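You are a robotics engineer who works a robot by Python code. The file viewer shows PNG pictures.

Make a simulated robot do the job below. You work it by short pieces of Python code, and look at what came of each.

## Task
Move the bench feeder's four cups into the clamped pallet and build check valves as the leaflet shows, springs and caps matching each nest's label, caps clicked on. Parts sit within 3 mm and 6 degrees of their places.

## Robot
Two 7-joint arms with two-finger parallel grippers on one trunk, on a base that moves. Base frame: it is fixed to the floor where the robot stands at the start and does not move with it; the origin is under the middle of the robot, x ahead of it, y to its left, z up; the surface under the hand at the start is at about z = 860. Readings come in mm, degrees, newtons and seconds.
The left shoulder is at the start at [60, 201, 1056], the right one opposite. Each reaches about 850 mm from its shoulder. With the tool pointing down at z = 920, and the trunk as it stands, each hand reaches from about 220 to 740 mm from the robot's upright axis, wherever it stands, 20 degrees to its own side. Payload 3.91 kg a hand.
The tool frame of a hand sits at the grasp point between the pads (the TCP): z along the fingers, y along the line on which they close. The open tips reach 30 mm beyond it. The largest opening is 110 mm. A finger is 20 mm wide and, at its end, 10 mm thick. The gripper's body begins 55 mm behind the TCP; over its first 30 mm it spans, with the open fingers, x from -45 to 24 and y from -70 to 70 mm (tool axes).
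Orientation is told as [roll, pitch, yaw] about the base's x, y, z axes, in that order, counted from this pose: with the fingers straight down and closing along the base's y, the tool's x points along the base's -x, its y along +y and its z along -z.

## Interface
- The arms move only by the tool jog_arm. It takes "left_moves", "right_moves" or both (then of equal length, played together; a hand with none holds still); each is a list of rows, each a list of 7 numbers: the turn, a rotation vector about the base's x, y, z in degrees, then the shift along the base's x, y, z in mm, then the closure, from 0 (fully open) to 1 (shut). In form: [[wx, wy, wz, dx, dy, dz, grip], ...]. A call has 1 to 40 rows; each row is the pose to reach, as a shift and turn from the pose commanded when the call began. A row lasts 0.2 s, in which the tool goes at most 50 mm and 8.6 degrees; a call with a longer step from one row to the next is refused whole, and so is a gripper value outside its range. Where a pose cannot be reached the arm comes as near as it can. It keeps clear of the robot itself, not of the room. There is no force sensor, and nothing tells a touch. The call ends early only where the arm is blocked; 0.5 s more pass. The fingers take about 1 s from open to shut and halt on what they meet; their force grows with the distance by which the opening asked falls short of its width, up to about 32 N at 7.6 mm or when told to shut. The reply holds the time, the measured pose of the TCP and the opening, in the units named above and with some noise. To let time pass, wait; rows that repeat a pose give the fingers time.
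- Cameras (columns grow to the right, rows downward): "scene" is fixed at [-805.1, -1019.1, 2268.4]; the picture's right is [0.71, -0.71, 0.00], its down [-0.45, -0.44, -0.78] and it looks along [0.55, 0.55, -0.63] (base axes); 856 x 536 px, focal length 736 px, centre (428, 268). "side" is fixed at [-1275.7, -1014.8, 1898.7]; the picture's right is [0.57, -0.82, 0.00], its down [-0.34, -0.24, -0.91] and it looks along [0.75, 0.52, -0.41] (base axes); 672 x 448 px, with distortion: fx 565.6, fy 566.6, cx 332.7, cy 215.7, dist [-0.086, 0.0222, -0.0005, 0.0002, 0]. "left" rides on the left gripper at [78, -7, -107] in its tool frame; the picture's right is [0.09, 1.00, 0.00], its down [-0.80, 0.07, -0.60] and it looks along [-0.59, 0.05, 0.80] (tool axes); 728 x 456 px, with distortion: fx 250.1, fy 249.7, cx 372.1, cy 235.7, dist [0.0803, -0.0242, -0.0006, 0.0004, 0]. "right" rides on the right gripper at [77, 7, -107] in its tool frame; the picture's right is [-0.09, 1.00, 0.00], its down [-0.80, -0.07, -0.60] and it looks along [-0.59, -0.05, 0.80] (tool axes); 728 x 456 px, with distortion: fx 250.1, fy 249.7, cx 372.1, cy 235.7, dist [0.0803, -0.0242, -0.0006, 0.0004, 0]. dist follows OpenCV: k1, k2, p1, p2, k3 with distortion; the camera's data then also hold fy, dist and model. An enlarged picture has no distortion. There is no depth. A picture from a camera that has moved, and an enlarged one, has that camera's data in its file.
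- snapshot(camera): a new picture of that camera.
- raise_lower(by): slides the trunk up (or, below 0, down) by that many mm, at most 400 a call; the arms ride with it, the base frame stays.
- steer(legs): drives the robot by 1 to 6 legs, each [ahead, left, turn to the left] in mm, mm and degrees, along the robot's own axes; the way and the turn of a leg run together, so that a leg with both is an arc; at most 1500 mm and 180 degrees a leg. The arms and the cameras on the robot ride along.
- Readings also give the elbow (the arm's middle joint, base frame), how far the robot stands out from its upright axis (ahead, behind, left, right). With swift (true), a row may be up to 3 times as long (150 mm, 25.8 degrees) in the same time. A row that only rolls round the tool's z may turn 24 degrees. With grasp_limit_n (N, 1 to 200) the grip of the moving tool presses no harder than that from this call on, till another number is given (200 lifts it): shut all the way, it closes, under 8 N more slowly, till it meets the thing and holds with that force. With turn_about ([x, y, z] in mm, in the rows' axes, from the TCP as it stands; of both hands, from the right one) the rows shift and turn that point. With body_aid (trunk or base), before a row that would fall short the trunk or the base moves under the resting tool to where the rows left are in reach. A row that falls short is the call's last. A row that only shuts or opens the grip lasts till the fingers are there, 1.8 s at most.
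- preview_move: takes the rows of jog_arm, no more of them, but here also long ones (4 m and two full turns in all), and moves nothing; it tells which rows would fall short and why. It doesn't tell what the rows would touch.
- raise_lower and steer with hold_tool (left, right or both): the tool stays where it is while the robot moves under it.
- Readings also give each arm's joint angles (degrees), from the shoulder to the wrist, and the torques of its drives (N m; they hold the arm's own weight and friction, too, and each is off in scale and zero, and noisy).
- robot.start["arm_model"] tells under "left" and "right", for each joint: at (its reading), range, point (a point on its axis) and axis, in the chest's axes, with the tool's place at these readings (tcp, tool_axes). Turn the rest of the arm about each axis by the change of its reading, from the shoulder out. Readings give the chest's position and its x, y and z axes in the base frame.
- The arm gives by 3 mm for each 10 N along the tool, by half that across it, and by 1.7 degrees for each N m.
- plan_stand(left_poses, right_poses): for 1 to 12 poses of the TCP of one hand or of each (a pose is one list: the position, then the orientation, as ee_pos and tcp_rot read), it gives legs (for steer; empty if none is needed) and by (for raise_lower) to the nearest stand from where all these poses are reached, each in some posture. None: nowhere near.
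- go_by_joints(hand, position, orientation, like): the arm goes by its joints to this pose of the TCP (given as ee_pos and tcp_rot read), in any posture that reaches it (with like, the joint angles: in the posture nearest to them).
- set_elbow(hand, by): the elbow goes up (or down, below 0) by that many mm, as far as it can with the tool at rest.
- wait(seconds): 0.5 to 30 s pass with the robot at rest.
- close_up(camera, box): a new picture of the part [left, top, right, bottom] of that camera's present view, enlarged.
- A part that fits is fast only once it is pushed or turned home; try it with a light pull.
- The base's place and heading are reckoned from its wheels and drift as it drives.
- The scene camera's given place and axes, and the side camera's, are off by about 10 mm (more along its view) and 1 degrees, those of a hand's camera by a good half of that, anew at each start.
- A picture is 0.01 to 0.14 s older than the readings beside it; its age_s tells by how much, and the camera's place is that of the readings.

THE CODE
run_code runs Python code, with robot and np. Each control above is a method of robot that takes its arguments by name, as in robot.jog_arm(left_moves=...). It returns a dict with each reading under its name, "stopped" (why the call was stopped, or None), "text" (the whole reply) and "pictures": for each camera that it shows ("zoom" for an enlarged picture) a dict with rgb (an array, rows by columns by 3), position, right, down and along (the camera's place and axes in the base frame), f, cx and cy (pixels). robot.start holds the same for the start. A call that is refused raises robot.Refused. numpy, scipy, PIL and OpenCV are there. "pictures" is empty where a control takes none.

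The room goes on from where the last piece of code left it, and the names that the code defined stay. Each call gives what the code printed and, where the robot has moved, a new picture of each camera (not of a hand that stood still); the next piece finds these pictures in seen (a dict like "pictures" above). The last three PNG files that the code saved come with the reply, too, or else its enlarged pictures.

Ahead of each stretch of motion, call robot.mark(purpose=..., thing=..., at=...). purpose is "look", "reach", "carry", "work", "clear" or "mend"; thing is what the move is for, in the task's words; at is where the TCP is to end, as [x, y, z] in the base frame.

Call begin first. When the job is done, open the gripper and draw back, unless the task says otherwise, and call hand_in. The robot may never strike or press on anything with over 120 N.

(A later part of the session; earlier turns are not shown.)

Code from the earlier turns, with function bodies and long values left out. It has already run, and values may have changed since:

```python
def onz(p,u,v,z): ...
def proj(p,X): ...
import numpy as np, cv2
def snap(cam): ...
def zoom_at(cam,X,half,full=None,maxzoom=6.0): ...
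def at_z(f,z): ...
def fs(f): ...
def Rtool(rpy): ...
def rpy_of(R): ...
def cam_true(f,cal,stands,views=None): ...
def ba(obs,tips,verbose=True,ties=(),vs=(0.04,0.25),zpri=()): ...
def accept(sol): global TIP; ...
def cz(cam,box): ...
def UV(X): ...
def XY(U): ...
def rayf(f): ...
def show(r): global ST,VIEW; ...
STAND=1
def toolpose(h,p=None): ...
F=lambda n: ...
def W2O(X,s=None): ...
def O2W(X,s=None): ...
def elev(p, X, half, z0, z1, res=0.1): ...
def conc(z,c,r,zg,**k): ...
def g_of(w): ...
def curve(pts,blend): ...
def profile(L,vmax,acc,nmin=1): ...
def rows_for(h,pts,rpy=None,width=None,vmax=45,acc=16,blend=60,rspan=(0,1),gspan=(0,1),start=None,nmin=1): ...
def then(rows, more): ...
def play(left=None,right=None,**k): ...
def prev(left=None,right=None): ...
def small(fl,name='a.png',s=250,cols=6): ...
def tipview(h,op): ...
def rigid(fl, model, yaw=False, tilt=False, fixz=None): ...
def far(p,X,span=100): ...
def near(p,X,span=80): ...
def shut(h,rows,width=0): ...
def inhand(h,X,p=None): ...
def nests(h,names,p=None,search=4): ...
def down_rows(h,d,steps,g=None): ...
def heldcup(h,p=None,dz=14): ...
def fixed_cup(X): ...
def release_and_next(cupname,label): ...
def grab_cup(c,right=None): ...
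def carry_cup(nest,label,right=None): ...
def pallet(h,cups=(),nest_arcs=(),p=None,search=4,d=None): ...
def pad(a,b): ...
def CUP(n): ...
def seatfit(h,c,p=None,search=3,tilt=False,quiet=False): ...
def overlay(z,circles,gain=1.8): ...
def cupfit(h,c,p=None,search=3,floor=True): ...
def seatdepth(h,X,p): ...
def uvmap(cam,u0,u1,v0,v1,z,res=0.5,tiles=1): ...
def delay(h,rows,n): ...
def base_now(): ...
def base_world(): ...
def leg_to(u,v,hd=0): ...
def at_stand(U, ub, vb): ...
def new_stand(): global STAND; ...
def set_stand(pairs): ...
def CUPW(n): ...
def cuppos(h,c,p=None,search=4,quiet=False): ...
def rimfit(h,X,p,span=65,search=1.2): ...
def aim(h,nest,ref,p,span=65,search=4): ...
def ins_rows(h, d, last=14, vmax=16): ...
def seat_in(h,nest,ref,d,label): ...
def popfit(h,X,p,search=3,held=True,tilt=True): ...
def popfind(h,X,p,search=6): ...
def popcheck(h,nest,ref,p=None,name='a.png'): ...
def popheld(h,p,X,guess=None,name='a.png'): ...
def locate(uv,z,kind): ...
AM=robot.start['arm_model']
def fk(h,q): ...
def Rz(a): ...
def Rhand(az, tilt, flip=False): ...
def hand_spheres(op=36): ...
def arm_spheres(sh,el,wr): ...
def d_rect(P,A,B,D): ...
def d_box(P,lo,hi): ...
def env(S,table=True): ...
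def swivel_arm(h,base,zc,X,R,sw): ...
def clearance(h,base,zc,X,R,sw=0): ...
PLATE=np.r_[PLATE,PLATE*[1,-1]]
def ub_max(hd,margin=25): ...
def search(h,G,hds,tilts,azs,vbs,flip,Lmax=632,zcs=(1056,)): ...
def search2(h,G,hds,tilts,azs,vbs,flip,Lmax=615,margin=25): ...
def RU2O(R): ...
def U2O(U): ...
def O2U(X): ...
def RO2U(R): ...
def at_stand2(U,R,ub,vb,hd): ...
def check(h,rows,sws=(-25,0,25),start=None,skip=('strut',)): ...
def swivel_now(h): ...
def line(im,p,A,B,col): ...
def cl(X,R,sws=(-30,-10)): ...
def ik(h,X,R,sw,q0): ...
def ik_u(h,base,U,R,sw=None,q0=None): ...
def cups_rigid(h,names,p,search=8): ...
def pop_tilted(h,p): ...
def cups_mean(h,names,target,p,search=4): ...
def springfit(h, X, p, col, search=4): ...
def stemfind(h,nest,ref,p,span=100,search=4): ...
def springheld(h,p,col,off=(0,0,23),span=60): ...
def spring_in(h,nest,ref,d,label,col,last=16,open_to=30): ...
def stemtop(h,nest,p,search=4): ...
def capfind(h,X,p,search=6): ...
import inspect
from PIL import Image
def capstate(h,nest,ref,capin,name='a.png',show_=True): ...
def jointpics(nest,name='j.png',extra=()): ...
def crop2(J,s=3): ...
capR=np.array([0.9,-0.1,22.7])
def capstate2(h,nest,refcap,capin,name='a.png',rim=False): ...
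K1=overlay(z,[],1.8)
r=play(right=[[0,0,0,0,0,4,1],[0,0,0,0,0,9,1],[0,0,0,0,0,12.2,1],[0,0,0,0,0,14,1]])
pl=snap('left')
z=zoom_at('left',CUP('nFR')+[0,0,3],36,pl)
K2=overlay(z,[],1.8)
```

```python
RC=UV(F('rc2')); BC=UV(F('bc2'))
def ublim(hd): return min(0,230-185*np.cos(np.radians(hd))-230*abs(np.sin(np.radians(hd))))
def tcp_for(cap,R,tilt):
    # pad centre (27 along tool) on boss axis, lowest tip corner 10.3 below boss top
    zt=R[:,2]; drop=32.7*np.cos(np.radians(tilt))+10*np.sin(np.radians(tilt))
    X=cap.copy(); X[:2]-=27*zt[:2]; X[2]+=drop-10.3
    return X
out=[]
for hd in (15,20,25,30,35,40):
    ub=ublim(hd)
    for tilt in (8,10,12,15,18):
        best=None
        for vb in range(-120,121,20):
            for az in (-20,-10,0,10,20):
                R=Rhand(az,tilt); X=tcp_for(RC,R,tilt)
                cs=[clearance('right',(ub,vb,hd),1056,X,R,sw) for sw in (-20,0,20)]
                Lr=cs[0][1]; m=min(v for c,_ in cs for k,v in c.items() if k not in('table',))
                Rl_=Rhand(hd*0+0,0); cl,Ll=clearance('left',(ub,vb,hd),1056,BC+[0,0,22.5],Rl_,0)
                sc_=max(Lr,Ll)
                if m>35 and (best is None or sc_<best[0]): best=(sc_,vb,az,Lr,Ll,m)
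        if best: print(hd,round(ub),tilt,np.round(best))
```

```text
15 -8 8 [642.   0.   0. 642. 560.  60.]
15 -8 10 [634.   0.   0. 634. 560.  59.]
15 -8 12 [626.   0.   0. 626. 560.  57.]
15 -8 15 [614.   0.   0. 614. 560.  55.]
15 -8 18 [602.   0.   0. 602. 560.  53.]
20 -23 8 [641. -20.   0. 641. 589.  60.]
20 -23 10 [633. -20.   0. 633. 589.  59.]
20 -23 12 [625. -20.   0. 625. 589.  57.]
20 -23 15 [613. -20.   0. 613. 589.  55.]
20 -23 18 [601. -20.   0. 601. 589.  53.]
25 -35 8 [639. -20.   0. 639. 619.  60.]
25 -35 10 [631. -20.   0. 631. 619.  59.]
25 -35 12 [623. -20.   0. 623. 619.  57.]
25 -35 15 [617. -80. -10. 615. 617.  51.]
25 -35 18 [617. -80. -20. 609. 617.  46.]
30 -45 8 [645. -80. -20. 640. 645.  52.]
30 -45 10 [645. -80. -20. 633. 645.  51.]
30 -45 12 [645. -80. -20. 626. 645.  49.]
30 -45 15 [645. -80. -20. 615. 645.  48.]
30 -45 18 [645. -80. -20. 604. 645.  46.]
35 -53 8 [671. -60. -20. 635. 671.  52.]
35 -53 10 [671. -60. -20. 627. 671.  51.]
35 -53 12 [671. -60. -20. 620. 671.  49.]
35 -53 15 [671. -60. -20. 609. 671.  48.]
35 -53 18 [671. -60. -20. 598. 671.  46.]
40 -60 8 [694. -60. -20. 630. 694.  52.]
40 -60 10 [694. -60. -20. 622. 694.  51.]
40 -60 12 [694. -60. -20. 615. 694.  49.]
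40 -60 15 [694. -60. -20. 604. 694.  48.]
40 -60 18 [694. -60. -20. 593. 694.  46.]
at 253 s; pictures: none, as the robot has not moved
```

```python
SD=(-25,-20,20)
lg=leg_to(*SD); print(lg)
(u0,v0),h0=base_world()
def stand_at(b0,leg,s):
    a,l,t=leg; th=np.radians(t)*s
    if abs(t)<1e-6: d=np.array([a,l])*s
    else:
        w=np.radians(t); d=np.array([[np.sin(th),-(1-np.cos(th))],[1-np.cos(th),np.sin(th)]])@np.array([a,l])/w
    c,s_=np.cos(np.radians(b0[2])),np.sin(np.radians(b0[2]))
    return (b0[0]+c*d[0]-s_*d[1],b0[1]+s_*d[0]+c*d[1],b0[2]+t*s)
def ride(U,R,b0,b1):
    d=Rz(b1[2]-b0[2]); P=d@(np.array(U)-[b0[0],b0[1],0])+[b1[0],b1[1],0]; return P,d@R
b0=(u0,v0,h0)
tl,Rl=toolpose('left'); tr,Rr=toolpose('right')
for s in np.linspace(0,1,6):
    b=stand_at(b0,lg if not isinstance(lg[0],(list,tuple)) else lg[0],s)
    o=[np.round(b,1), round(b[0]+185*np.cos(np.radians(b[2]))+230*abs(np.sin(np.radians(b[2]))))]
    for h,t,R in (('left',tl,Rl),('right',tr+[0,0,46],Rr)):
        P,Rp=ride(O2U(t),RO2U(R),b0,b); c,L_=clearance(h,b,1056,P,Rp,swivel_now(h)); o+= [np.round(P), round(min(c.values()))]
    print(*o)
for hd in (20,):
    R=Rhand(0,15); X=tcp_for(RC,R,15); print(X, ik_u('right',SD,X,R), clearance('right',SD,1056,X,R,-18))
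    R=Rhand(20,0); X=BC+[0,0,22.5]; print(ik_u('left',SD,X,R), clearance('left',SD,1056,X,R,15))
    SE=(-25,260,20)
    for az in (0,20,40):
        R=Rhand(az,15); X=tcp_for(UV(CUPW('nBR'))+[0,0,16.3],R,15); print(az,ik_u('right',SE,X,R), min(clearance('right',SE,1056,X,R,-18)[0].values()))
    R=Rhand(20,0); X=UV(CUPW('nBL'))+[0,0,38.8]; print(ik_u('left',SE,X,R))
```

```text
[-92.58882531974805, -438.2990136004423, 20.03036965837864]
[ -9.9 425.4  -0. ] 175 [ 399.  789. 1030.] 174 [ 368.  569. 1005.] 149
[-25.4 337.2   4. ] 175 [ 357.  728. 1030.] 174 [ 341.  507. 1005.] 149
[-34.7 248.1   8. ] 180 [ 320.  665. 1030.] 174 [ 319.  443. 1005.] 149
[-37.7 158.6  12. ] 191 [ 286.  599. 1030.] 174 [ 302.  378. 1005.] 149
[-34.5  69.1  16. ] 207 [ 258.  531. 1030.] 174 [ 289.  311. 1005.] 149
[-25. -20.  20.] 228 [ 235.  462. 1030.] 174 [ 280.  244. 1005.] 149
[ 766.6 -186.   902.8] ([17, 61, 1, 38, -23, 61, 8], np.float64(0.0), 'elbow', [413, -224, 1178], 'wrist', [714, -186, 1101]) ({'L2': 56.627658224666604, 'L1': 244.87281582184488, 'wall': 82.904603244324, 'strut': 126.99695590019681, 'tray': 55.35092766195514, 'gcoil': 159.04179342868252, 'table': 46.26285236501383}, np.float64(615.7228057672011))
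([-25, 71, 2, 49, -21, 71, 35], np.float64(0.0), 'elbow', [263, 204, 1209], 'wrist', [548, 129, 1106]) ({'L2': 341.7814414426161, 'L1': 77.96472149156781, 'wall': 265.08428098154627, 'strut': 448.5576834283004, 'tray': 127.73700171859517, 'gcoil': 48.37577056026383, 'table': 45.39999999999998}, np.float64(591.6832020456043))
0 ([-38, 66, 5, 57, -36, 67, 75], np.float64(0.0), 'elbow', [285, 294, 1252], 'wrist', [390, 571, 1155]) 100.0949992219372
20 ([-36, 62, 5, 63, -34, 60, 54], np.float64(0.0), 'elbow', [288, 278, 1265], 'wrist', [394, 550, 1155]) 100.0949992219372
40 ([-34, 60, 4, 66, -30, 55, 32], np.float64(0.0), 'elbow', [293, 265, 1271], 'wrist', [404, 532, 1155]) 100.0949992219372
([-3, 46, -1, 70, -21, 67, 11], np.float64(0.0), 'elbow', [166, 616, 1282], 'wrist', [450, 659, 1160])
at 253 s; pictures: none, as the robot has not moved
```

```python
g=g_of(44)
robot.mark(purpose='work',thing='seat front-right valve in its nest',at=[258.0,627.3,955.5])
r=play(right=[[0,0,0,0,0,-2.8,1],[0,0,0,0,0,-4.7,1]])
robot.mark(purpose='clear',thing='blue cap, front-right',at=[258.0,627.3,1005.0])
r=play(right=[[0,0,0,0,0,0,g],[0,0,0,0,0,7,g],[0,0,0,0,0,24,g],[0,0,0,0,0,42,g],[0,0,0,0,0,50,g]])
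pr=snap('right')
cFR,f1=capfind('right',CUP('nFR')+[0,0,16.3],pr,search=3); cFL,f2=capfind('right',CUP('nFL')+[0,0,16.3],pr,search=3)
Xb,fb=cuppos('right',CUP('nBL'),pr,3)
print(cFR-CUP('nFR'),cFL-CUP('nFL'),Xb-CUP('nBL'))
pl=snap('left')
for n in ('nBL','nBR'):
    try: print(n,stemtop('left',n,pl))
    except Exception as e: print(n,e)
```

```text
[-1. , -0.2],
       [-1. , -0.2],
       [-1. , -0.2],
       [-1. , -0.2],
       [-1. , -0.2],
       [-1. , -0.2],
       [-1. , -0.2],
       [-1. , -0.2]]), 'nom': (array([ 176.5,  827.9, 1136.4]), array([[-0.3,  0.8,  0.6],
       [ 1. ,  0.2,  0.2],
       [ 0. ,  0.6, -0.8]])), 'cam': 'left', 'o': array([ 186.5,  832.5, 1129.7]), 'vis': array([[[ 78,  78,  73],
        [ 76,  78,  73],
        [ 74,  77,  72],
        ...,
        [177, 189, 173],
        [177, 187, 173],
        [177, 187, 173]],

       [[ 77,  78,  73],
        [ 76,  78,  72],
        [ 74,  77,  71],
        ...,
        [177, 188, 173],
        [177, 187, 173],
        [177, 187, 172]],

       [[ 76,  78,  71],
        [ 75,  78,  71],
        [ 74,  77,  71],
        ...,
        [178, 187, 174],
        [177, 187, 172],
        [177, 187, 171]],

       ...,

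       [[104,  41,  35],
        [105,  40,  35],
        [107,  39,  34],
        ...,
        [ 44,  43,  39],
        [ 45,  45,  40],
        [ 45,  46,  41]],

       [[101,  42,  35],
        [102,  42,  35],
        [105,  41,  35],
        ...,
        [ 43,  43,  39],
        [ 45,  44,  41],
        [ 45,  45,  42]],

       [[ 98,  42,  35],
        [100,  42,  35],
        [104,  43,  35],
        ...,
        [ 43,  43,  39],
        [ 45,  44,  41],
        [ 45,  45,  43]]], shape=(360, 360, 3), dtype=uint8), 'res': 0.1444186046511628, 'name': 'shoulder'}, [{'C': array([340.2, 643.2, 917.3]), 'r': np.float64(22.866342372024747), 'rms': 0.07144990651936657, 'n': 57, 'frac': np.float64(0.7916666666666666), 'xy': array([[-1. , -0.1],
       [-1. , -0.1],
       [-1. , -0.1],
       [-0.9, -0.1],
       [-0.9, -0.1],
       [-0.9, -0.1],
       [-0.9, -0.1],
       [-0.9, -0.1],
       [-0.9, -0.1],
       [-0.9, -0.1],
       [-0.9, -0.1],
       [-0.9, -0.2],
       [-0.9, -0.2],
       [-0.9, -0.2],
       [-0.9, -0.2],
       [-0.9, -0.3],
       [-0.9, -0.3],
       [-0.9, -0.3],
       [-0.9, -0.3],
       [-1. , -0.3],
       [-1. , -0.3],
       [-1. , -0.3],
       [-1. , -0.3],
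       [-1. , -0.3],
       [-1. , -0.3],
       [-1. , -0.3],
       [-1.1, -0.3],
       [-1.1, -0.3],
       [-1.1, -0.3],
       [-1.1, -0.3],
       [-1.1, -0.3],
       [-1.1, -0.3],
       [-1.1, -0.3],
       [-1.1, -0.3],
       [-1.1, -0.3],
       [-1.1, -0.3],
       [-1.1, -0.3],
       [-1.1, -0.3],
       [-1.1, -0.3],
       [-1.1, -0.2],
       [-1.1, -0.2],
       [-1.1, -0.2],
       [-1.1, -0.2],
       [-1.1, -0.2],
       [-1.1, -0.2],
       [-1.1, -0.2],
       [-1.1, -0.2],
       [-1.1, -0.2],
       [-1.1, -0.2],
       [-1. , -0.2],
       [-1. , -0.2],
       [-1. , -0.2],
       [-1. , -0.2],
       [-1. , -0.1],
       [-1. , -0.1],
       [-1. , -0.1],
       [-1. , -0.1]]), 'nom': (array([ 176.5,  827.9, 1136.4]), array([[-0.3,  0.8,  0.6],
       [ 1. ,  0.2,  0.2],
       [ 0. ,  0.6, -0.8]])), 'cam': 'left', 'o': array([ 186.5,  832.5, 1129.7]), 'vis': array([[[200, 215, 200],
        [200, 213, 198],
        [200, 213, 199],
        ...,
        [184, 196, 179],
        [184, 198, 180],
        [184, 198, 180]],

       [[198, 212, 196],
        [200, 213, 200],
        [199, 212, 199],
        ...,
        [185, 198, 180],
        [184, 198, 180],
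        [184, 196, 179]],

       [[198, 213, 197],
        [199, 213, 199],
        [198, 213, 198],
        ...,
        [186, 200, 182],
        [184, 198, 180],
        [184, 197, 180]],

       ...,

       [[ 25,  33,  30],
        [ 26,  34,  32],
        [ 23,  30,  28],
        ...,
        [125, 137, 122],
        [126, 138, 122],
        [125, 135, 120]],

       [[ 24,  31,  29],
        [ 26,  33,  33],
        [ 25,  30,  30],
        ...,
        [126, 138, 122],
        [125, 135, 119],
        [125, 135, 120]],

       [[ 26,  33,  31],
        [ 26,  31,  31],
        [ 26,  31,  31],
        ...,
        [126, 137, 120],
        [126, 137, 120],
        [125, 135, 120]]], shape=(360, 360, 3), dtype=uint8), 'res': np.float64(0.17154827487229235), 'name': 'cup'}, {'C': array([341. , 642.5, 925.5]), 'r': np.float64(4.220884351593544), 'rms': 0.046213554498996834, 'n': 28, 'frac': np.float64(0.3888888888888889), 'xy': array([[-1. , -0.2],
       [-1. , -0.2],
       [-1. , -0.2],
       [-1. , -0.2],
       [-1. , -0.2],
       [-1. , -0.2],
       [-1. , -0.2],
       [-1.1, -0.2],
       [-1.1, -0.2],
       [-1.1, -0.2],
       [-1.1, -0.2],
       [-1.1, -0.2],
       [-1.1, -0.2],
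       [-1.1, -0.2],
       [-1.1, -0.2],
       [-1. , -0.2],
       [-1. , -0.2],
       [-1. , -0.2],
       [-1. , -0.2],
       [-1. , -0.2],
       [-1. , -0.2],
       [-1. , -0.2],
       [-1. , -0.2],
       [-1. , -0.2],
       [-1. , -0.2],
       [-1. , -0.2],
       [-1. , -0.2],
       [-1. , -0.2]]), 'nom': (array([ 176.5,  827.9, 1136.4]), array([[-0.3,  0.8,  0.6],
       [ 1. ,  0.2,  0.2],
       [ 0. ,  0.6, -0.8]])), 'cam': 'left', 'o': array([ 186.5,  832.5, 1129.7]), 'vis': array([[[ 58,  59,  56],
        [ 58,  60,  56],
        [ 57,  62,  57],
        ...,
        [174, 184, 169],
        [172, 182, 168],
        [171, 181, 168]],

       [[ 58,  60,  56],
        [ 58,  61,  56],
        [ 57,  62,  56],
        ...,
        [174, 184, 169],
        [173, 183, 168],
        [172, 182, 168]],

       [[ 59,  62,  57],
        [ 58,  62,  56],
        [ 56,  62,  55],
        ...,
        [174, 184, 170],
        [173, 183, 169],
        [173, 183, 169]],

       ...,

       [[ 88,  66,  16],
        [ 88,  66,  16],
        [ 89,  67,  15],
        ...,
        [ 43,  44,  39],
        [ 43,  44,  38],
        [ 43,  44,  38]],

       [[ 85,  64,  13],
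        [ 85,  64,  13],
        [ 85,  63,  13],
        ...,
        [ 43,  44,  38],
        [ 43,  44,  37],
        [ 43,  44,  37]],

       [[ 83,  62,  11],
        [ 83,  62,  11],
        [ 83,  62,  11],
        ...,
        [ 43,  44,  38],
        [ 43,  44,  37],
        [ 43,  44,  37]]], shape=(360, 360, 3), dtype=uint8), 'res': 0.14386666666666664, 'name': 'flat'}, {'C': array([340.8, 642.7, 923.5]), 'r': np.float64(5.921236524273254), 'rms': 0.07451931098229381, 'n': 23, 'frac': np.float64(0.9583333333333334), 'xy': array([[-1. , -0.2],
       [-1. , -0.2],
       [-1. , -0.2],
       [-1.1, -0.2],
       [-1.1, -0.2],
       [-1.1, -0.2],
       [-1.1, -0.2],
       [-1.1, -0.2],
       [-1.1, -0.2],
       [-1.1, -0.2],
       [-1.1, -0.2],
       [-1. , -0.2],
       [-1. , -0.2],
       [-1. , -0.2],
       [-1. , -0.2],
       [-1. , -0.2],
       [-1. , -0.2],
       [-1. , -0.2],
       [-1. , -0.2],
       [-1. , -0.2],
       [-1. , -0.2],
       [-1. , -0.2],
       [-1. , -0.2]]), 'nom': (array([ 176.5,  827.9, 1136.4]), array([[-0.3,  0.8,  0.6],
       [ 1. ,  0.2,  0.2],
       [ 0. ,  0.6, -0.8]])), 'cam': 'left', 'o': array([ 186.5,  832.5, 1129.7]), 'vis': array([[[ 78,  78,  73],
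        [ 76,  78,  73],
        [ 74,  77,  72],
        ...,
        [177, 189, 173],
        [177, 187, 173],
        [177, 187, 173]],

       [[ 77,  78,  73],
        [ 76,  78,  72],
        [ 74,  77,  71],
        ...,
        [177, 188, 173],
        [177, 187, 173],
        [177, 187, 172]],

       [[ 76,  78,  71],
        [ 75,  78,  71],
        [ 74,  77,  71],
        ...,
        [178, 187, 174],
        [177, 187, 172],
        [177, 187, 171]],

       ...,

       [[104,  41,  35],
        [105,  40,  35],
        [107,  39,  34],
        ...,
        [ 44,  43,  39],
        [ 45,  45,  40],
        [ 45,  46,  41]],

       [[101,  42,  35],
        [102,  42,  35],
        [105,  41,  35],
        ...,
        [ 43,  43,  39],
        [ 45,  44,  41],
        [ 45,  45,  42]],

       [[ 98,  42,  35],
        [100,  42,  35],
        [104,  43,  35],
        ...,
        [ 43,  43,  39],
        [ 45,  44,  41],
        [ 45,  45,  43]]], shape=(360, 360, 3), dtype=uint8), 'res': 0.1444186046511628, 'name': 'shoulder'}])
at 256 s; pictures: scene, right, side, 964_zoom.png, 965_zoom.png, 966_zoom.png
```

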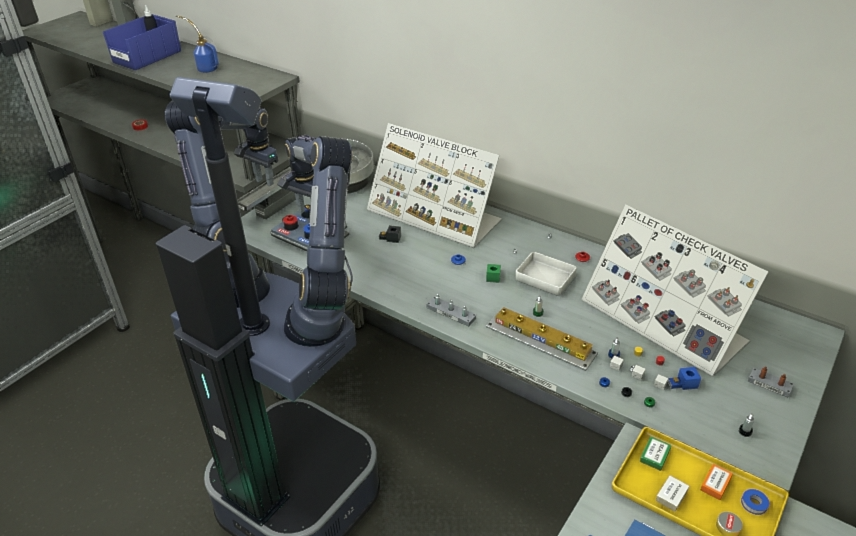

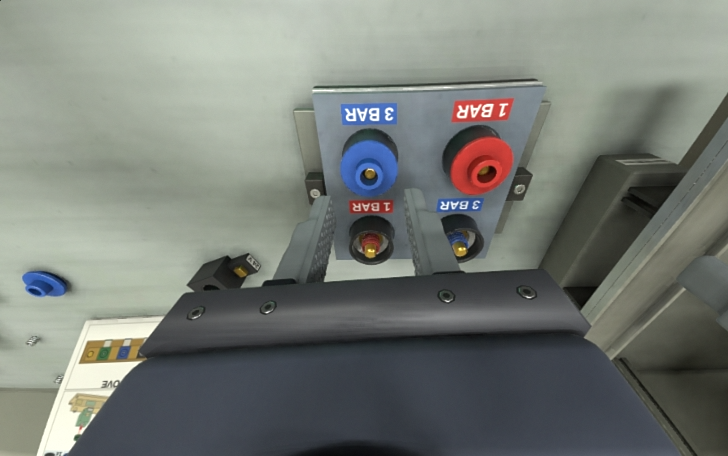

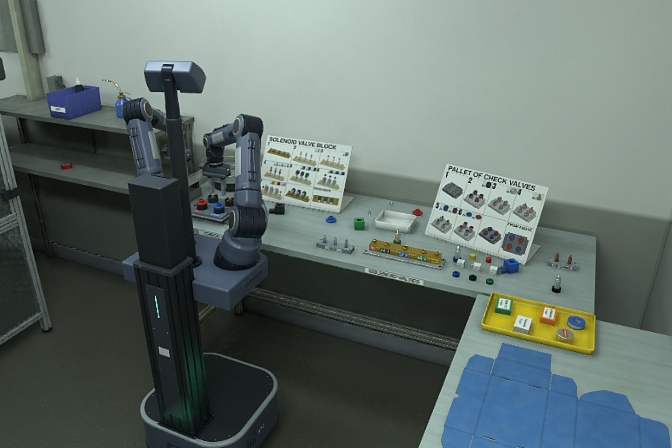

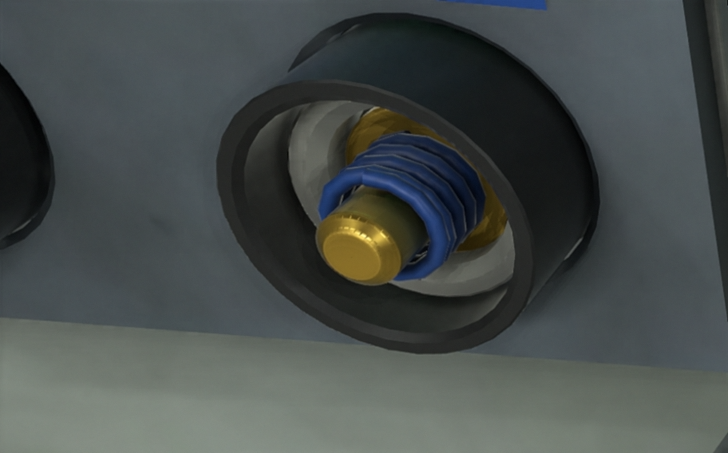

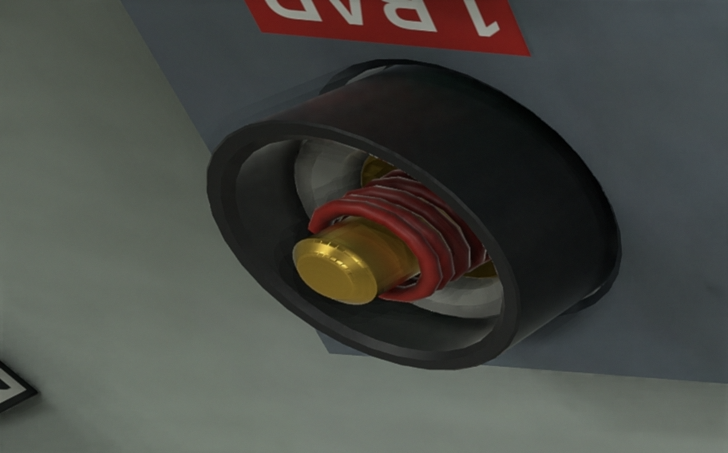

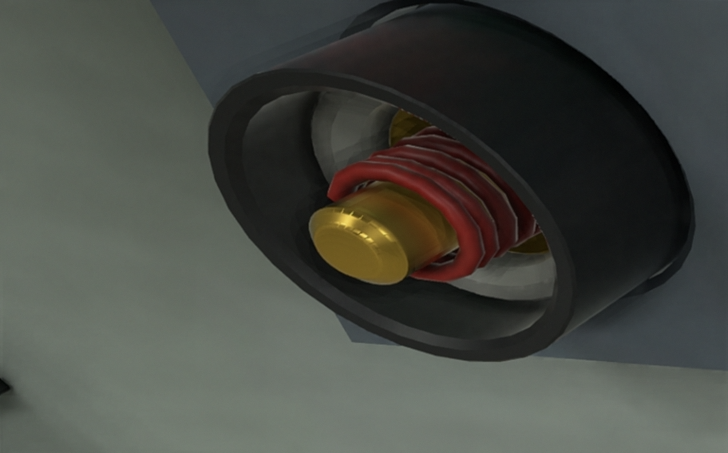

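```python
print(cFR-CUP('nFR'),cFL-CUP('nFL'),Xb-CUP('nBL'))
for n in ('nBL','nBR'):
    _=stemtop('left',n,pl)
print(ST['right_ee_pos'],ST['right_opening'],ST['left_ee_pos'])
lg=leg_to(*SD); print(lg)
robot.mark(purpose='reach',thing='last red cap and last blue cap',at=[float(x) for x in U2O(np.array([766.6,-186,903.]))])
r=robot.steer(legs=[[float(x) for x in lg]])
show(r); new_stand(); print(base_world(), STAND)
```

```text
[ 1.  -1.  16.9] [ 1.2 -1.  16.7] [ 0.3 -0.  -0.6]
cup [323.16, 730.5, 916.25] rms 0.04 n 65
flat [1.5, -0.42, 9.2] 3.91 shoulder [0.93, -0.04, 7.2]
cup [340.23, 643.21, 916.41] rms 0.07 n 58
flat [0.71, -0.62, 9.2] 4.22 shoulder [0.53, -0.42, 7.2]
[258.5, 628.6, 1005.8] 43.8 [252.1, 850.0, 1029.5]
[-92.55392946747256, -438.2047546345658, 20.03036965837864]
t=258.4 stopped=None base [-14.1, -35.0, 30.7] chestz 1058.0
  left [148.8, 487.3, 1029.0] [0.1, -0.2, 30.8] open 39.6 q [-7.9, 12.6, -27.0, 98.6, -15.0, 64.1, -12.0]
  right [231.9, 283.8, 1004.0] [0.2, -0.1, 35.4] open 43.8 q [-45.4, 48.8, 7.8, 81.0, -19.7, 67.5, 56.8]
(array([-20.9, -33.4]), np.float64(20.369630341621363)) 11
at 258 s; pictures: scene, right, left, side, 969_zoom.png, 970_zoom.png, 971_zoom.png
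```

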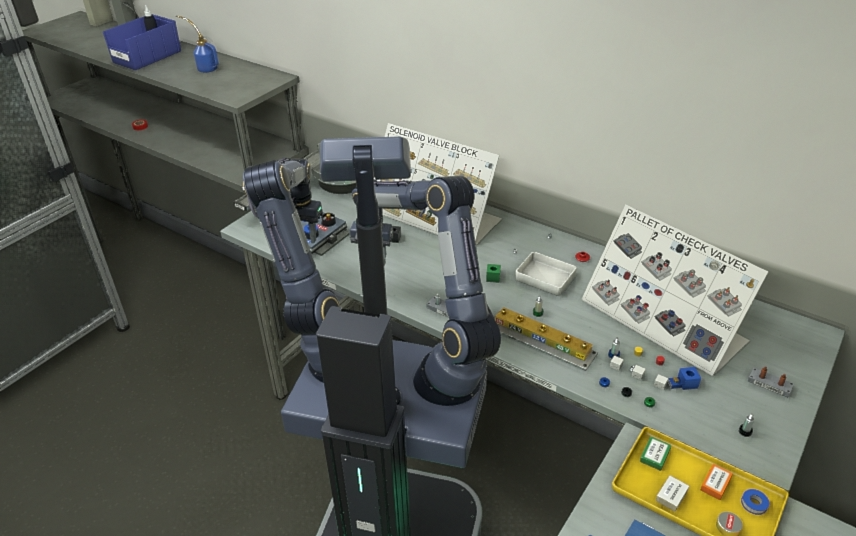

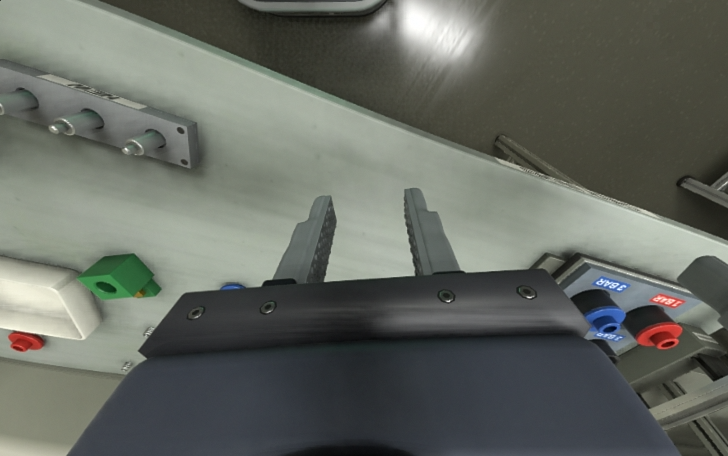

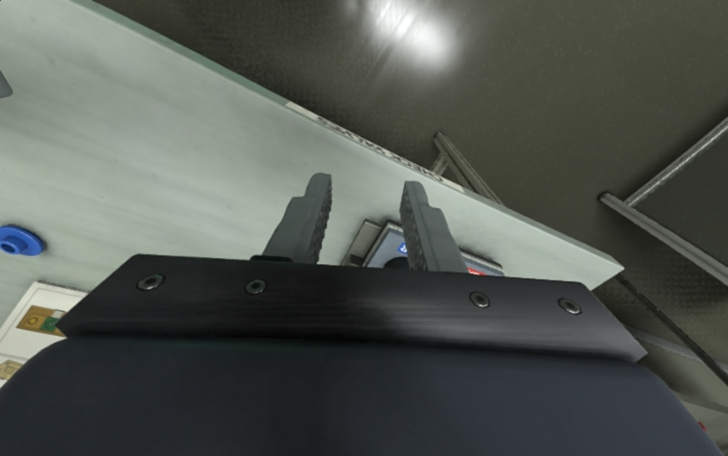

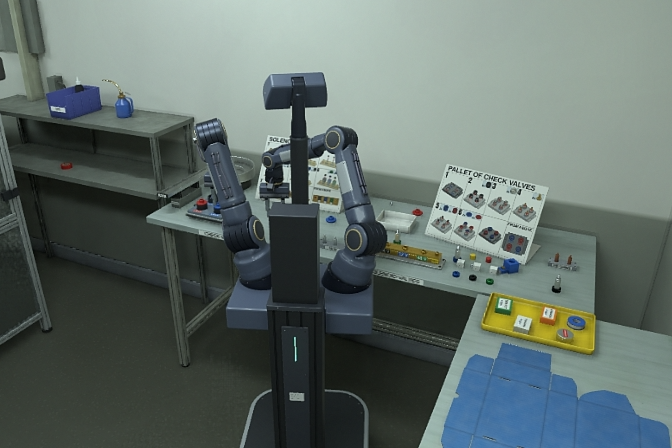

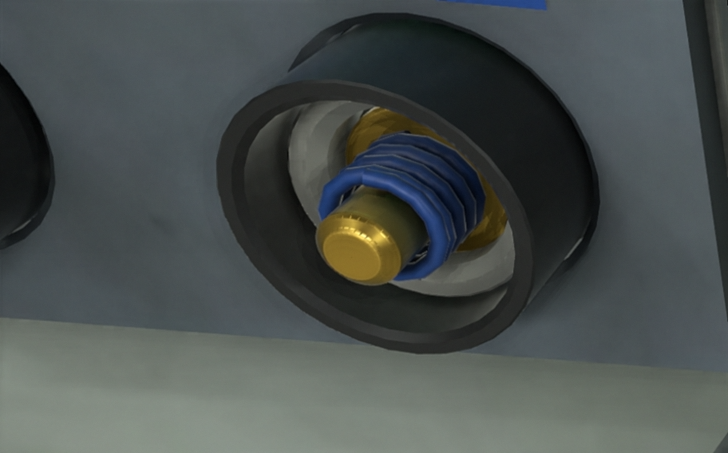

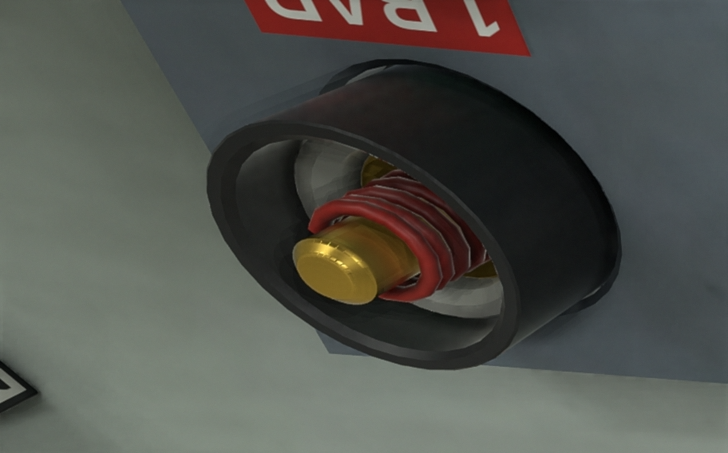

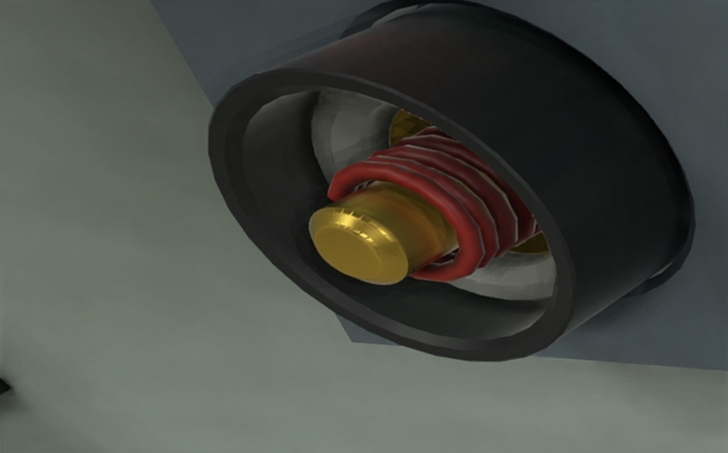

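```python
pl=snap('left'); pr=snap('right')
ims=[]
for h,p,Xw in (('left',pl,F('bc2')),('right',pr,F('rc2')),('right',pr,CUPW('nFR')+[0,0,16.3]),('right',pr,CUPW('nFL')+[0,0,16.3])):
    X=W2O(Xw); z=zoom_at(h,X,45,p)
    ims.append(overlay(z,[(X,10.9,(255,255,0)),(X-[0,0,11],22.8,(0,255,0))],1.4))
ims=[cv2.resize(i,(600,376)) for i in ims]
Image.fromarray(np.vstack([np.hstack(ims[:2]),np.hstack(ims[2:])])).save('a.png')
```

```text
at 258 s; pictures: a.png
```

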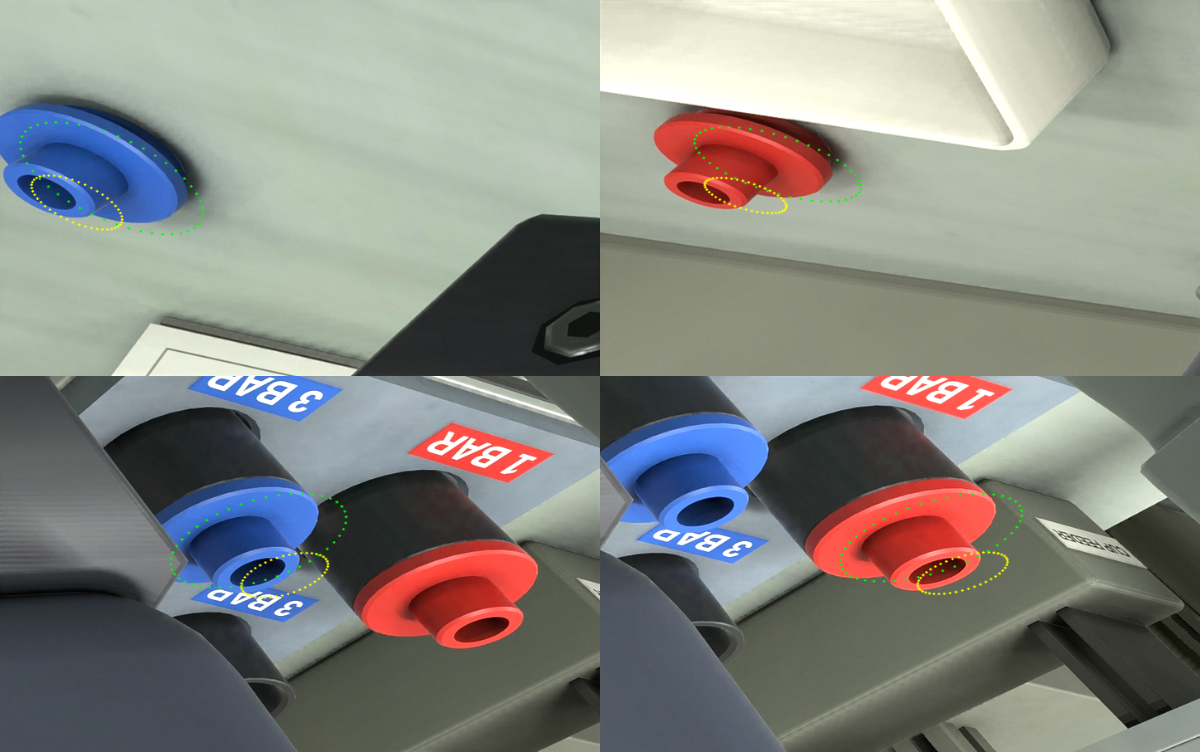

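```python
pairs=[]
for (h,p,Xw),px in zip((('left',pl,F('bc2')),('right',pr,F('rc2')),('right',pr,CUPW('nFR')+[0,0,16.3]),('right',pr,CUPW('nFL')+[0,0,16.3])),((50,191),(105,192),(257,195),(341,195))):
    X=W2O(Xw); z=zoom_at(h,X,45,p); hh,ww=np.asarray(z['rgb']).shape[:2]
    Y=onz(z,(px[0]*ww/600,px[1]*hh/376),Xw[2]+0.5); print(np.round(Y,1),np.round(Y-X,1))
    pairs.append((Y,Xw))
set_stand(pairs)
```

```text
Traceback (most recent call last):
  File "code130", line 4, in <module>
    Y=onz(z,(px[0]*ww/600,px[1]*hh/376),Xw[2]+0.5); print(np.round(Y,1),np.round(Y-X,1))
TypeError: onz() missing 1 required positional argument: 'z'
at 258 s; pictures: 980_zoom.png
```

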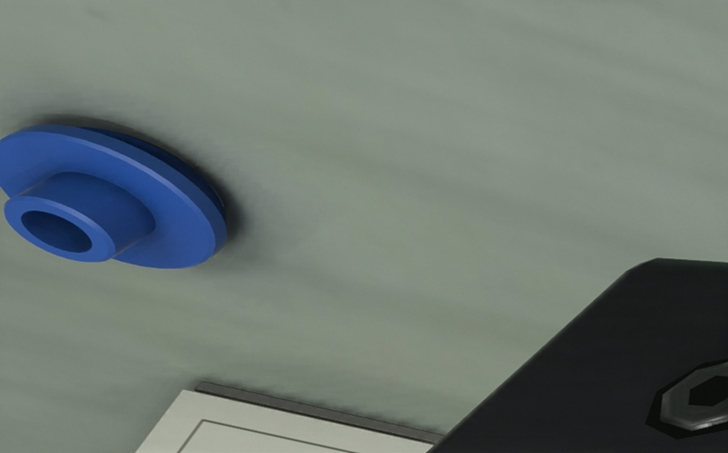

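```python
pairs=[]
for (h,p,Xw),px in zip((('left',pl,F('bc2')),('right',pr,F('rc2')),('right',pr,CUPW('nFR')+[0,0,16.3]),('right',pr,CUPW('nFL')+[0,0,16.3])),((48,191),(105,192),(257,195),(341,195))):
    X=W2O(Xw); z=zoom_at(h,X,45,p); hh,ww=np.asarray(z['rgb']).shape[:2]
    Y=onz(z,px[0]*ww/600,px[1]*hh/376,Xw[2]+0.5); print(np.round(Y,1),np.round(Y-X,1))
    pairs.append((Y,Xw))
set_stand(pairs)
Image.fromarray(np.zeros((8,8,3),np.uint8)).save('a.png')
```

```text
[514.8 220.2 879.4] [-1.8 -6.5  0.5]
[797.5 -53.6 879.4] [  2.6 -10.9   0.5]
[260.4 618.7 933.2] [  2.2 -10.    0.5]
[244.3 707.2 933.2] [ 2.1 -8.1  0.5]
stand 11 [-5.19, 9.47, 0.56] res [-2.8, 2.4, 2.0, -1.5, 0.6, -1.4, 0.3, 0.5, 0.2] base uv (array([-20.1, -25.2]), np.float64(20.45702889072607))
at 258 s; pictures: a.png
```

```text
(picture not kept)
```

```python
RT=RU2O(Rhand(0,15))
rc=0.5*(W2O(F('rc2'))+pairs[1][0]); bc=0.5*(W2O(F('bc2'))+pairs[0][0])
HR=tcp_for(rc,RT,15)-36*RT[:,2]; HL=bc+[0,0,57]
rr=rows_for('right',[U2O(np.array([690,-168,1000.])),HR],rpy=RT,vmax=46,acc=15,blend=70,rspan=(0.1,0.85))
ll=rows_for('left',[U2O(np.array([530,150,1005.])),HL],width=44,vmax=40,acc=13,blend=60)
print(len(ll),len(rr)); check('right',rr); check('left',ll)
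ll=delay('left',ll,1); ll,rr=pad(ll,rr)
tl,Rl=toolpose('left'); tr,Rr=toolpose('right')
print(np.round([np.linalg.norm(tl+np.array(a[3:6])-tr-np.array(b[3:6])) for a,b in zip(ll,rr)]))
print(np.round(rr,1)); prev(left=ll,right=rr)
```

```text
15 18
right clearances {'L2': (38, 16, -25), 'tray': (51, 15, -25)} max reach 604 rows 18
left clearances {'gcoil': (54, 14, -25)} max reach 590 rows 15
[233. 245. 259. 266. 268. 271. 274. 277. 280. 283. 286. 289. 295. 313.
 341. 362. 375. 381.]
[[   0.    -0.    -0.     8.7   -6.    -0.1    0.6]
 [   0.    -0.1   -0.2   29.   -20.1   -0.4    0.6]
 [   0.3   -0.8   -1.4   60.9  -42.2   -0.8    0.6]
 [   0.7   -1.6   -2.9   96.4  -66.9   -1.2    0.6]
 [   1.1   -2.6   -4.7  132.   -91.5   -1.6    0.6]
 [   1.5   -3.8   -6.7  167.6 -116.2   -2.1    0.6]
 [   2.    -5.    -8.9  203.1 -140.9   -2.5    0.6]
 [   2.6   -6.3  -11.2  238.7 -165.5   -2.9    0.6]
 [   3.1   -7.5  -13.5  274.3 -190.2   -3.4    0.6]
 [   3.6   -8.8  -15.8  309.8 -214.9   -3.8    0.6]
 [   4.1  -10.   -18.   345.4 -239.5   -4.3    0.6]
 [   4.6  -11.2  -20.   381.  -264.2   -4.7    0.6]
 [   5.   -12.2  -21.8  416.5 -288.8   -5.1    0.6]
 [   5.3  -13.1  -23.4  453.  -311.5   -9.4    0.6]
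 [   5.6  -13.8  -24.6  490.2 -327.7  -23.9    0.6]
 [   5.7  -13.9  -24.9  521.8 -335.2  -45.     0.6]
 [   5.7  -13.9  -24.9  540.4 -337.2  -61.1    0.6]
 [   5.7  -13.9  -24.9  548.3 -338.   -68.1    0.6]]
preview: every row is in reach
at 258 s; pictures: scene, side
```

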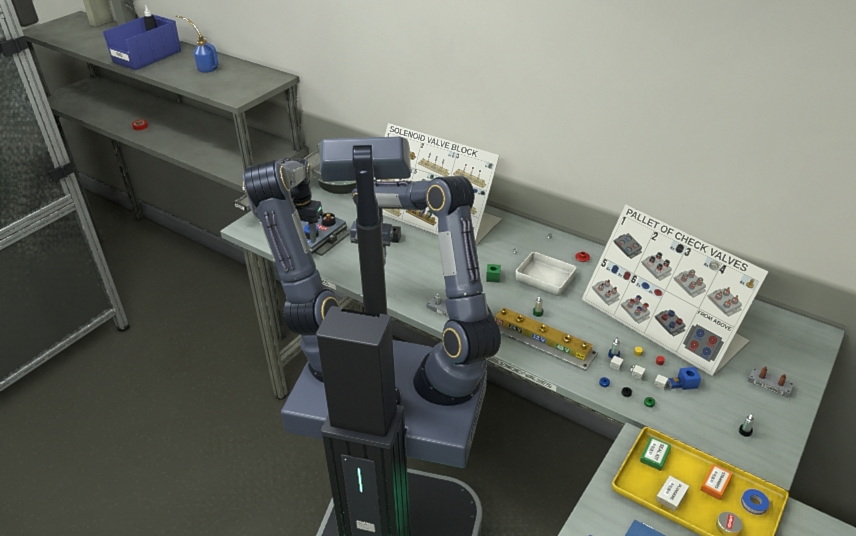

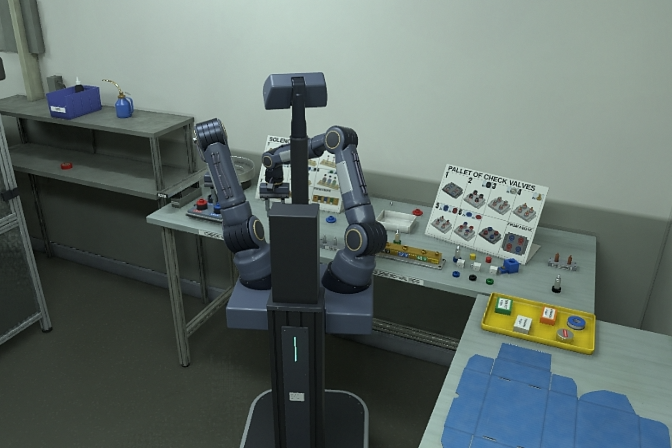

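```python
ims=[]
for cam in ('scene','side'):
    z=zoom_at(cam,XY(np.array([680,-240,980.])),230,snap(cam))
    im=np.clip(np.asarray(z['rgb'])*1.3,0,255).astype(np.uint8)
    P=np.array([XY(np.array([591,-270,860.])*(1-s)+np.array([735,-303,1122.])*s) for s in np.linspace(0,1,14)]+[F('rc2')])
    for u,v in proj(z,P): cv2.circle(im,(int(u),int(v)),2,(255,0,255),-1)
    ims.append(im)
hh=min(i.shape[0] for i in ims); ims=[cv2.resize(i,(int(i.shape[1]*hh/i.shape[0]),hh)) for i in ims]
Image.fromarray(np.hstack(ims)).save('a.png')
```

```text
at 258 s; pictures: a.png
```

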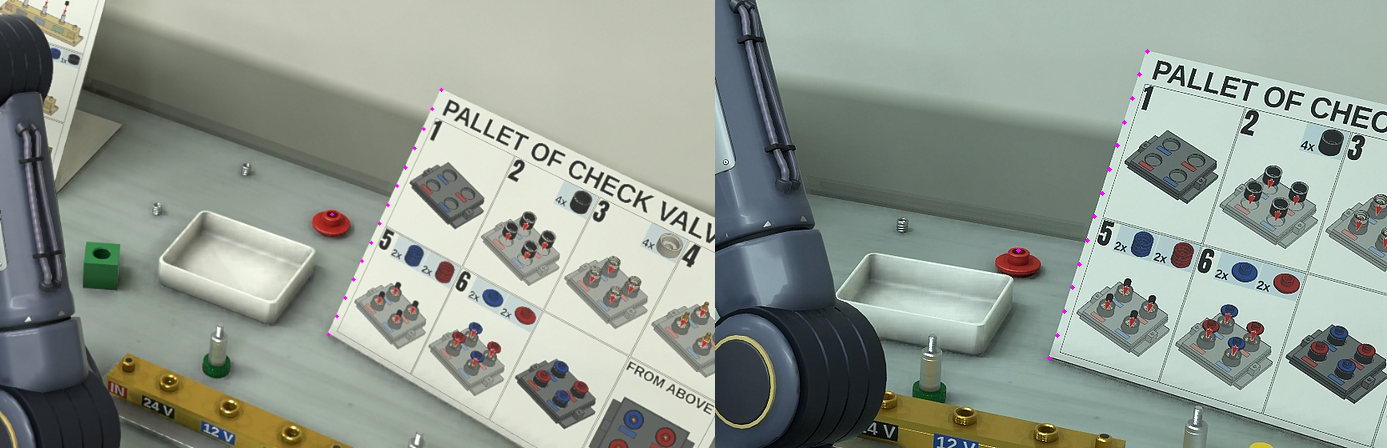

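```python
robot.mark(purpose='reach',thing='last red cap (right hand) and last blue cap (left hand)',at=[float(x) for x in tcp_for(rc,RT,15)])
r=play(left=ll,right=rr)
pl=snap('left'); pr=snap('right')
tl,Rl=toolpose('left',pl); tr,Rr=toolpose('right',pr)
cl_,fl=capfind('left',bc,pl,search=6); cr_,fr=capfind('right',rc,pr,search=6)
print(cl_-bc,cr_-rc, swivel_now('right'))
small(fl+fr,'a.png')
```

```text
t=263.4 stopped=None base [-14.1, -34.9, 30.6] chestz 1057.1
  left [517.7, 216.9, 937.5] [0.4, -0.4, 31.0] open 43.9 q [-32.1, 67.2, -12.6, 49.8, -7.2, 72.3, 29.4]
  right [780.6, -55.8, 936.7] [0.0, -15.1, 10.3] open 43.8 q [13.6, 55.9, -5.8, 42.7, -16.7, 60.9, 7.1]
cap [516.73, 217.67, 879.21] in tool [-1.23, 0.29, 57.97] [(0.03, 71), (0.04, 41), (0.06, 42)]
cap [797.43, -52.54, 879.54] in tool [-0.98, -0.14, 59.96] [(0.02, 72), (0.03, 39), (0.05, 42)]
[ 0.5 -1.3  0.1] [0.9 0.3 0.4] -14.574569748972525
at 263 s; pictures: scene, right, left, side, a.png
```

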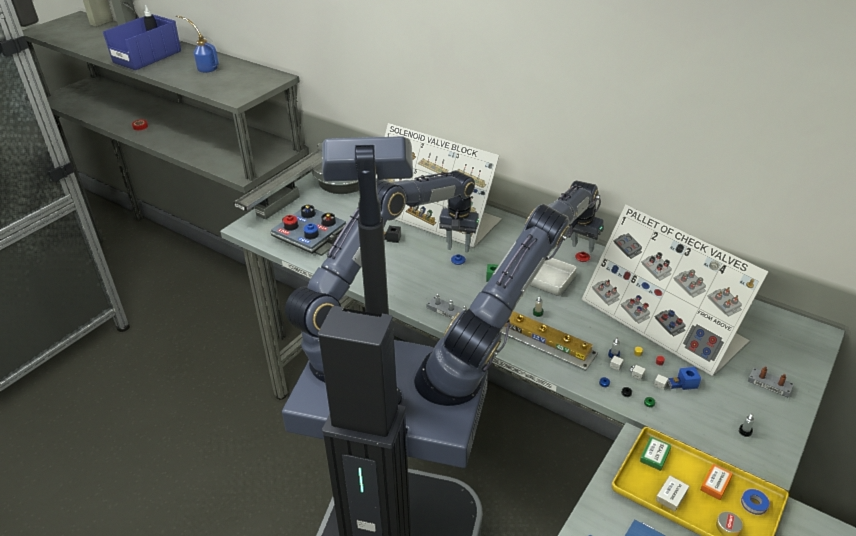

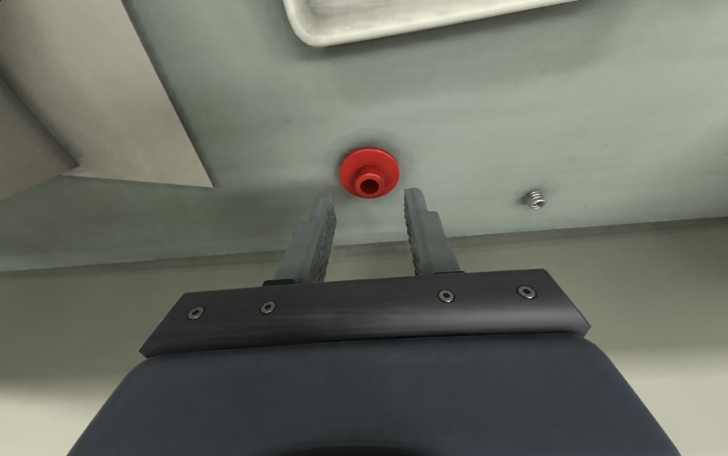

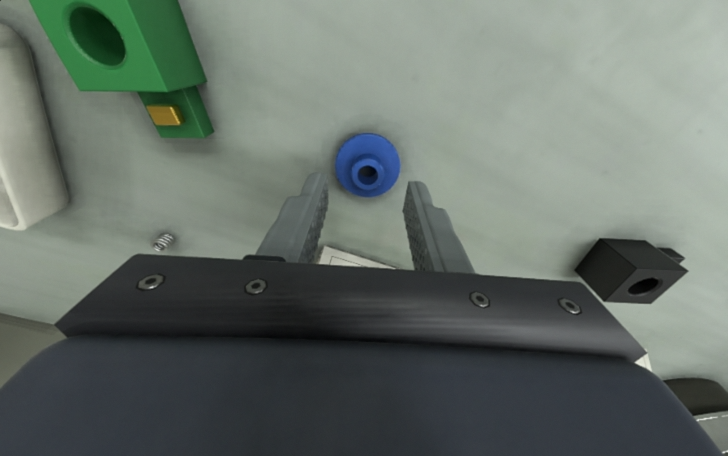

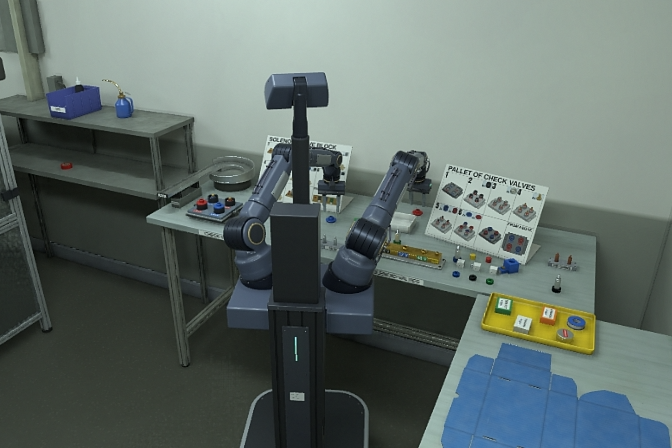

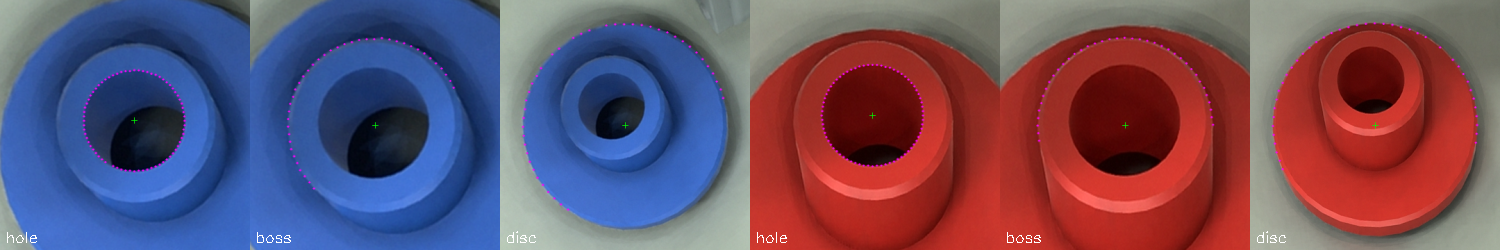

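```python
ll=rows_for('left',[cl_+[0,0,22.5]],vmax=14,acc=5); rr=rows_for('right',[tcp_for(cr_,Rr,15)],vmax=14,acc=5)
ll,rr=pad(ll,rr); print(np.round(ll[-1],1),np.round(rr[-1],1))
r=play(left=shut('left',ll),right=shut('right',rr))
pl=snap('left'); pr=snap('right')
tl,Rl=toolpose('left',pl); tr,Rr=toolpose('right',pr)
cl2,fl=capfind('left',tl+Rl@[0,0,22.5],pl,search=3); cr2,fr=capfind('right',tr+cr_-tcp_for(cr_,Rr,15),pr,search=3)
capL=inhand('left',cl2,pl); capR=inhand('right',cr2,pr); print(capL,capR)
small(fl+fr,'a.png')
z=zoom_at('side',F('rc2')+[0,0,10],50,snap('side')); z2=zoom_at('scene',F('rc2')+[0,0,10],50,snap('scene'))
Image.fromarray(np.hstack([overlay(z,[],1.5)[100:350,200:480],overlay(z2,[],1.5)[140:390,280:580]])).resize((1160,500),Image.BICUBIC).save('b.png')
```

```text
[  0.    0.    0.    1.    1.4 -35.5   0.6] [  0.    0.    0.    9.4   1.5 -33.8   0.6]
t=265.5 stopped=None base [-14.1, -34.9, 30.6] chestz 1057.1
  left [515.8, 218.0, 902.7] [0.5, -0.3, 31.1] open 20.9 q [-30.9, 69.8, -12.6, 51.0, -7.2, 68.4, 29.3]
  right [790.1, -54.2, 903.1] [0.1, -15.0, 10.3] open 20.6 q [15.1, 60.6, -5.7, 39.4, -16.4, 59.4, 6.4]
cap [517.92, 219.49, 877.39] in tool [-0.91, 0.1, 23.67] [(0.02, 46), (0.03, 30), (0.06, 19)]
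cap [796.58, -53.32, 879.6] in tool [-0.66, -0.15, 24.26] [(0.02, 71), (0.07, 28), (0.06, 15)]
[-0.9  0.1 23.7] [-0.7 -0.1 24.3]
at 266 s; pictures: scene, right, left, side, a.png, b.png
```

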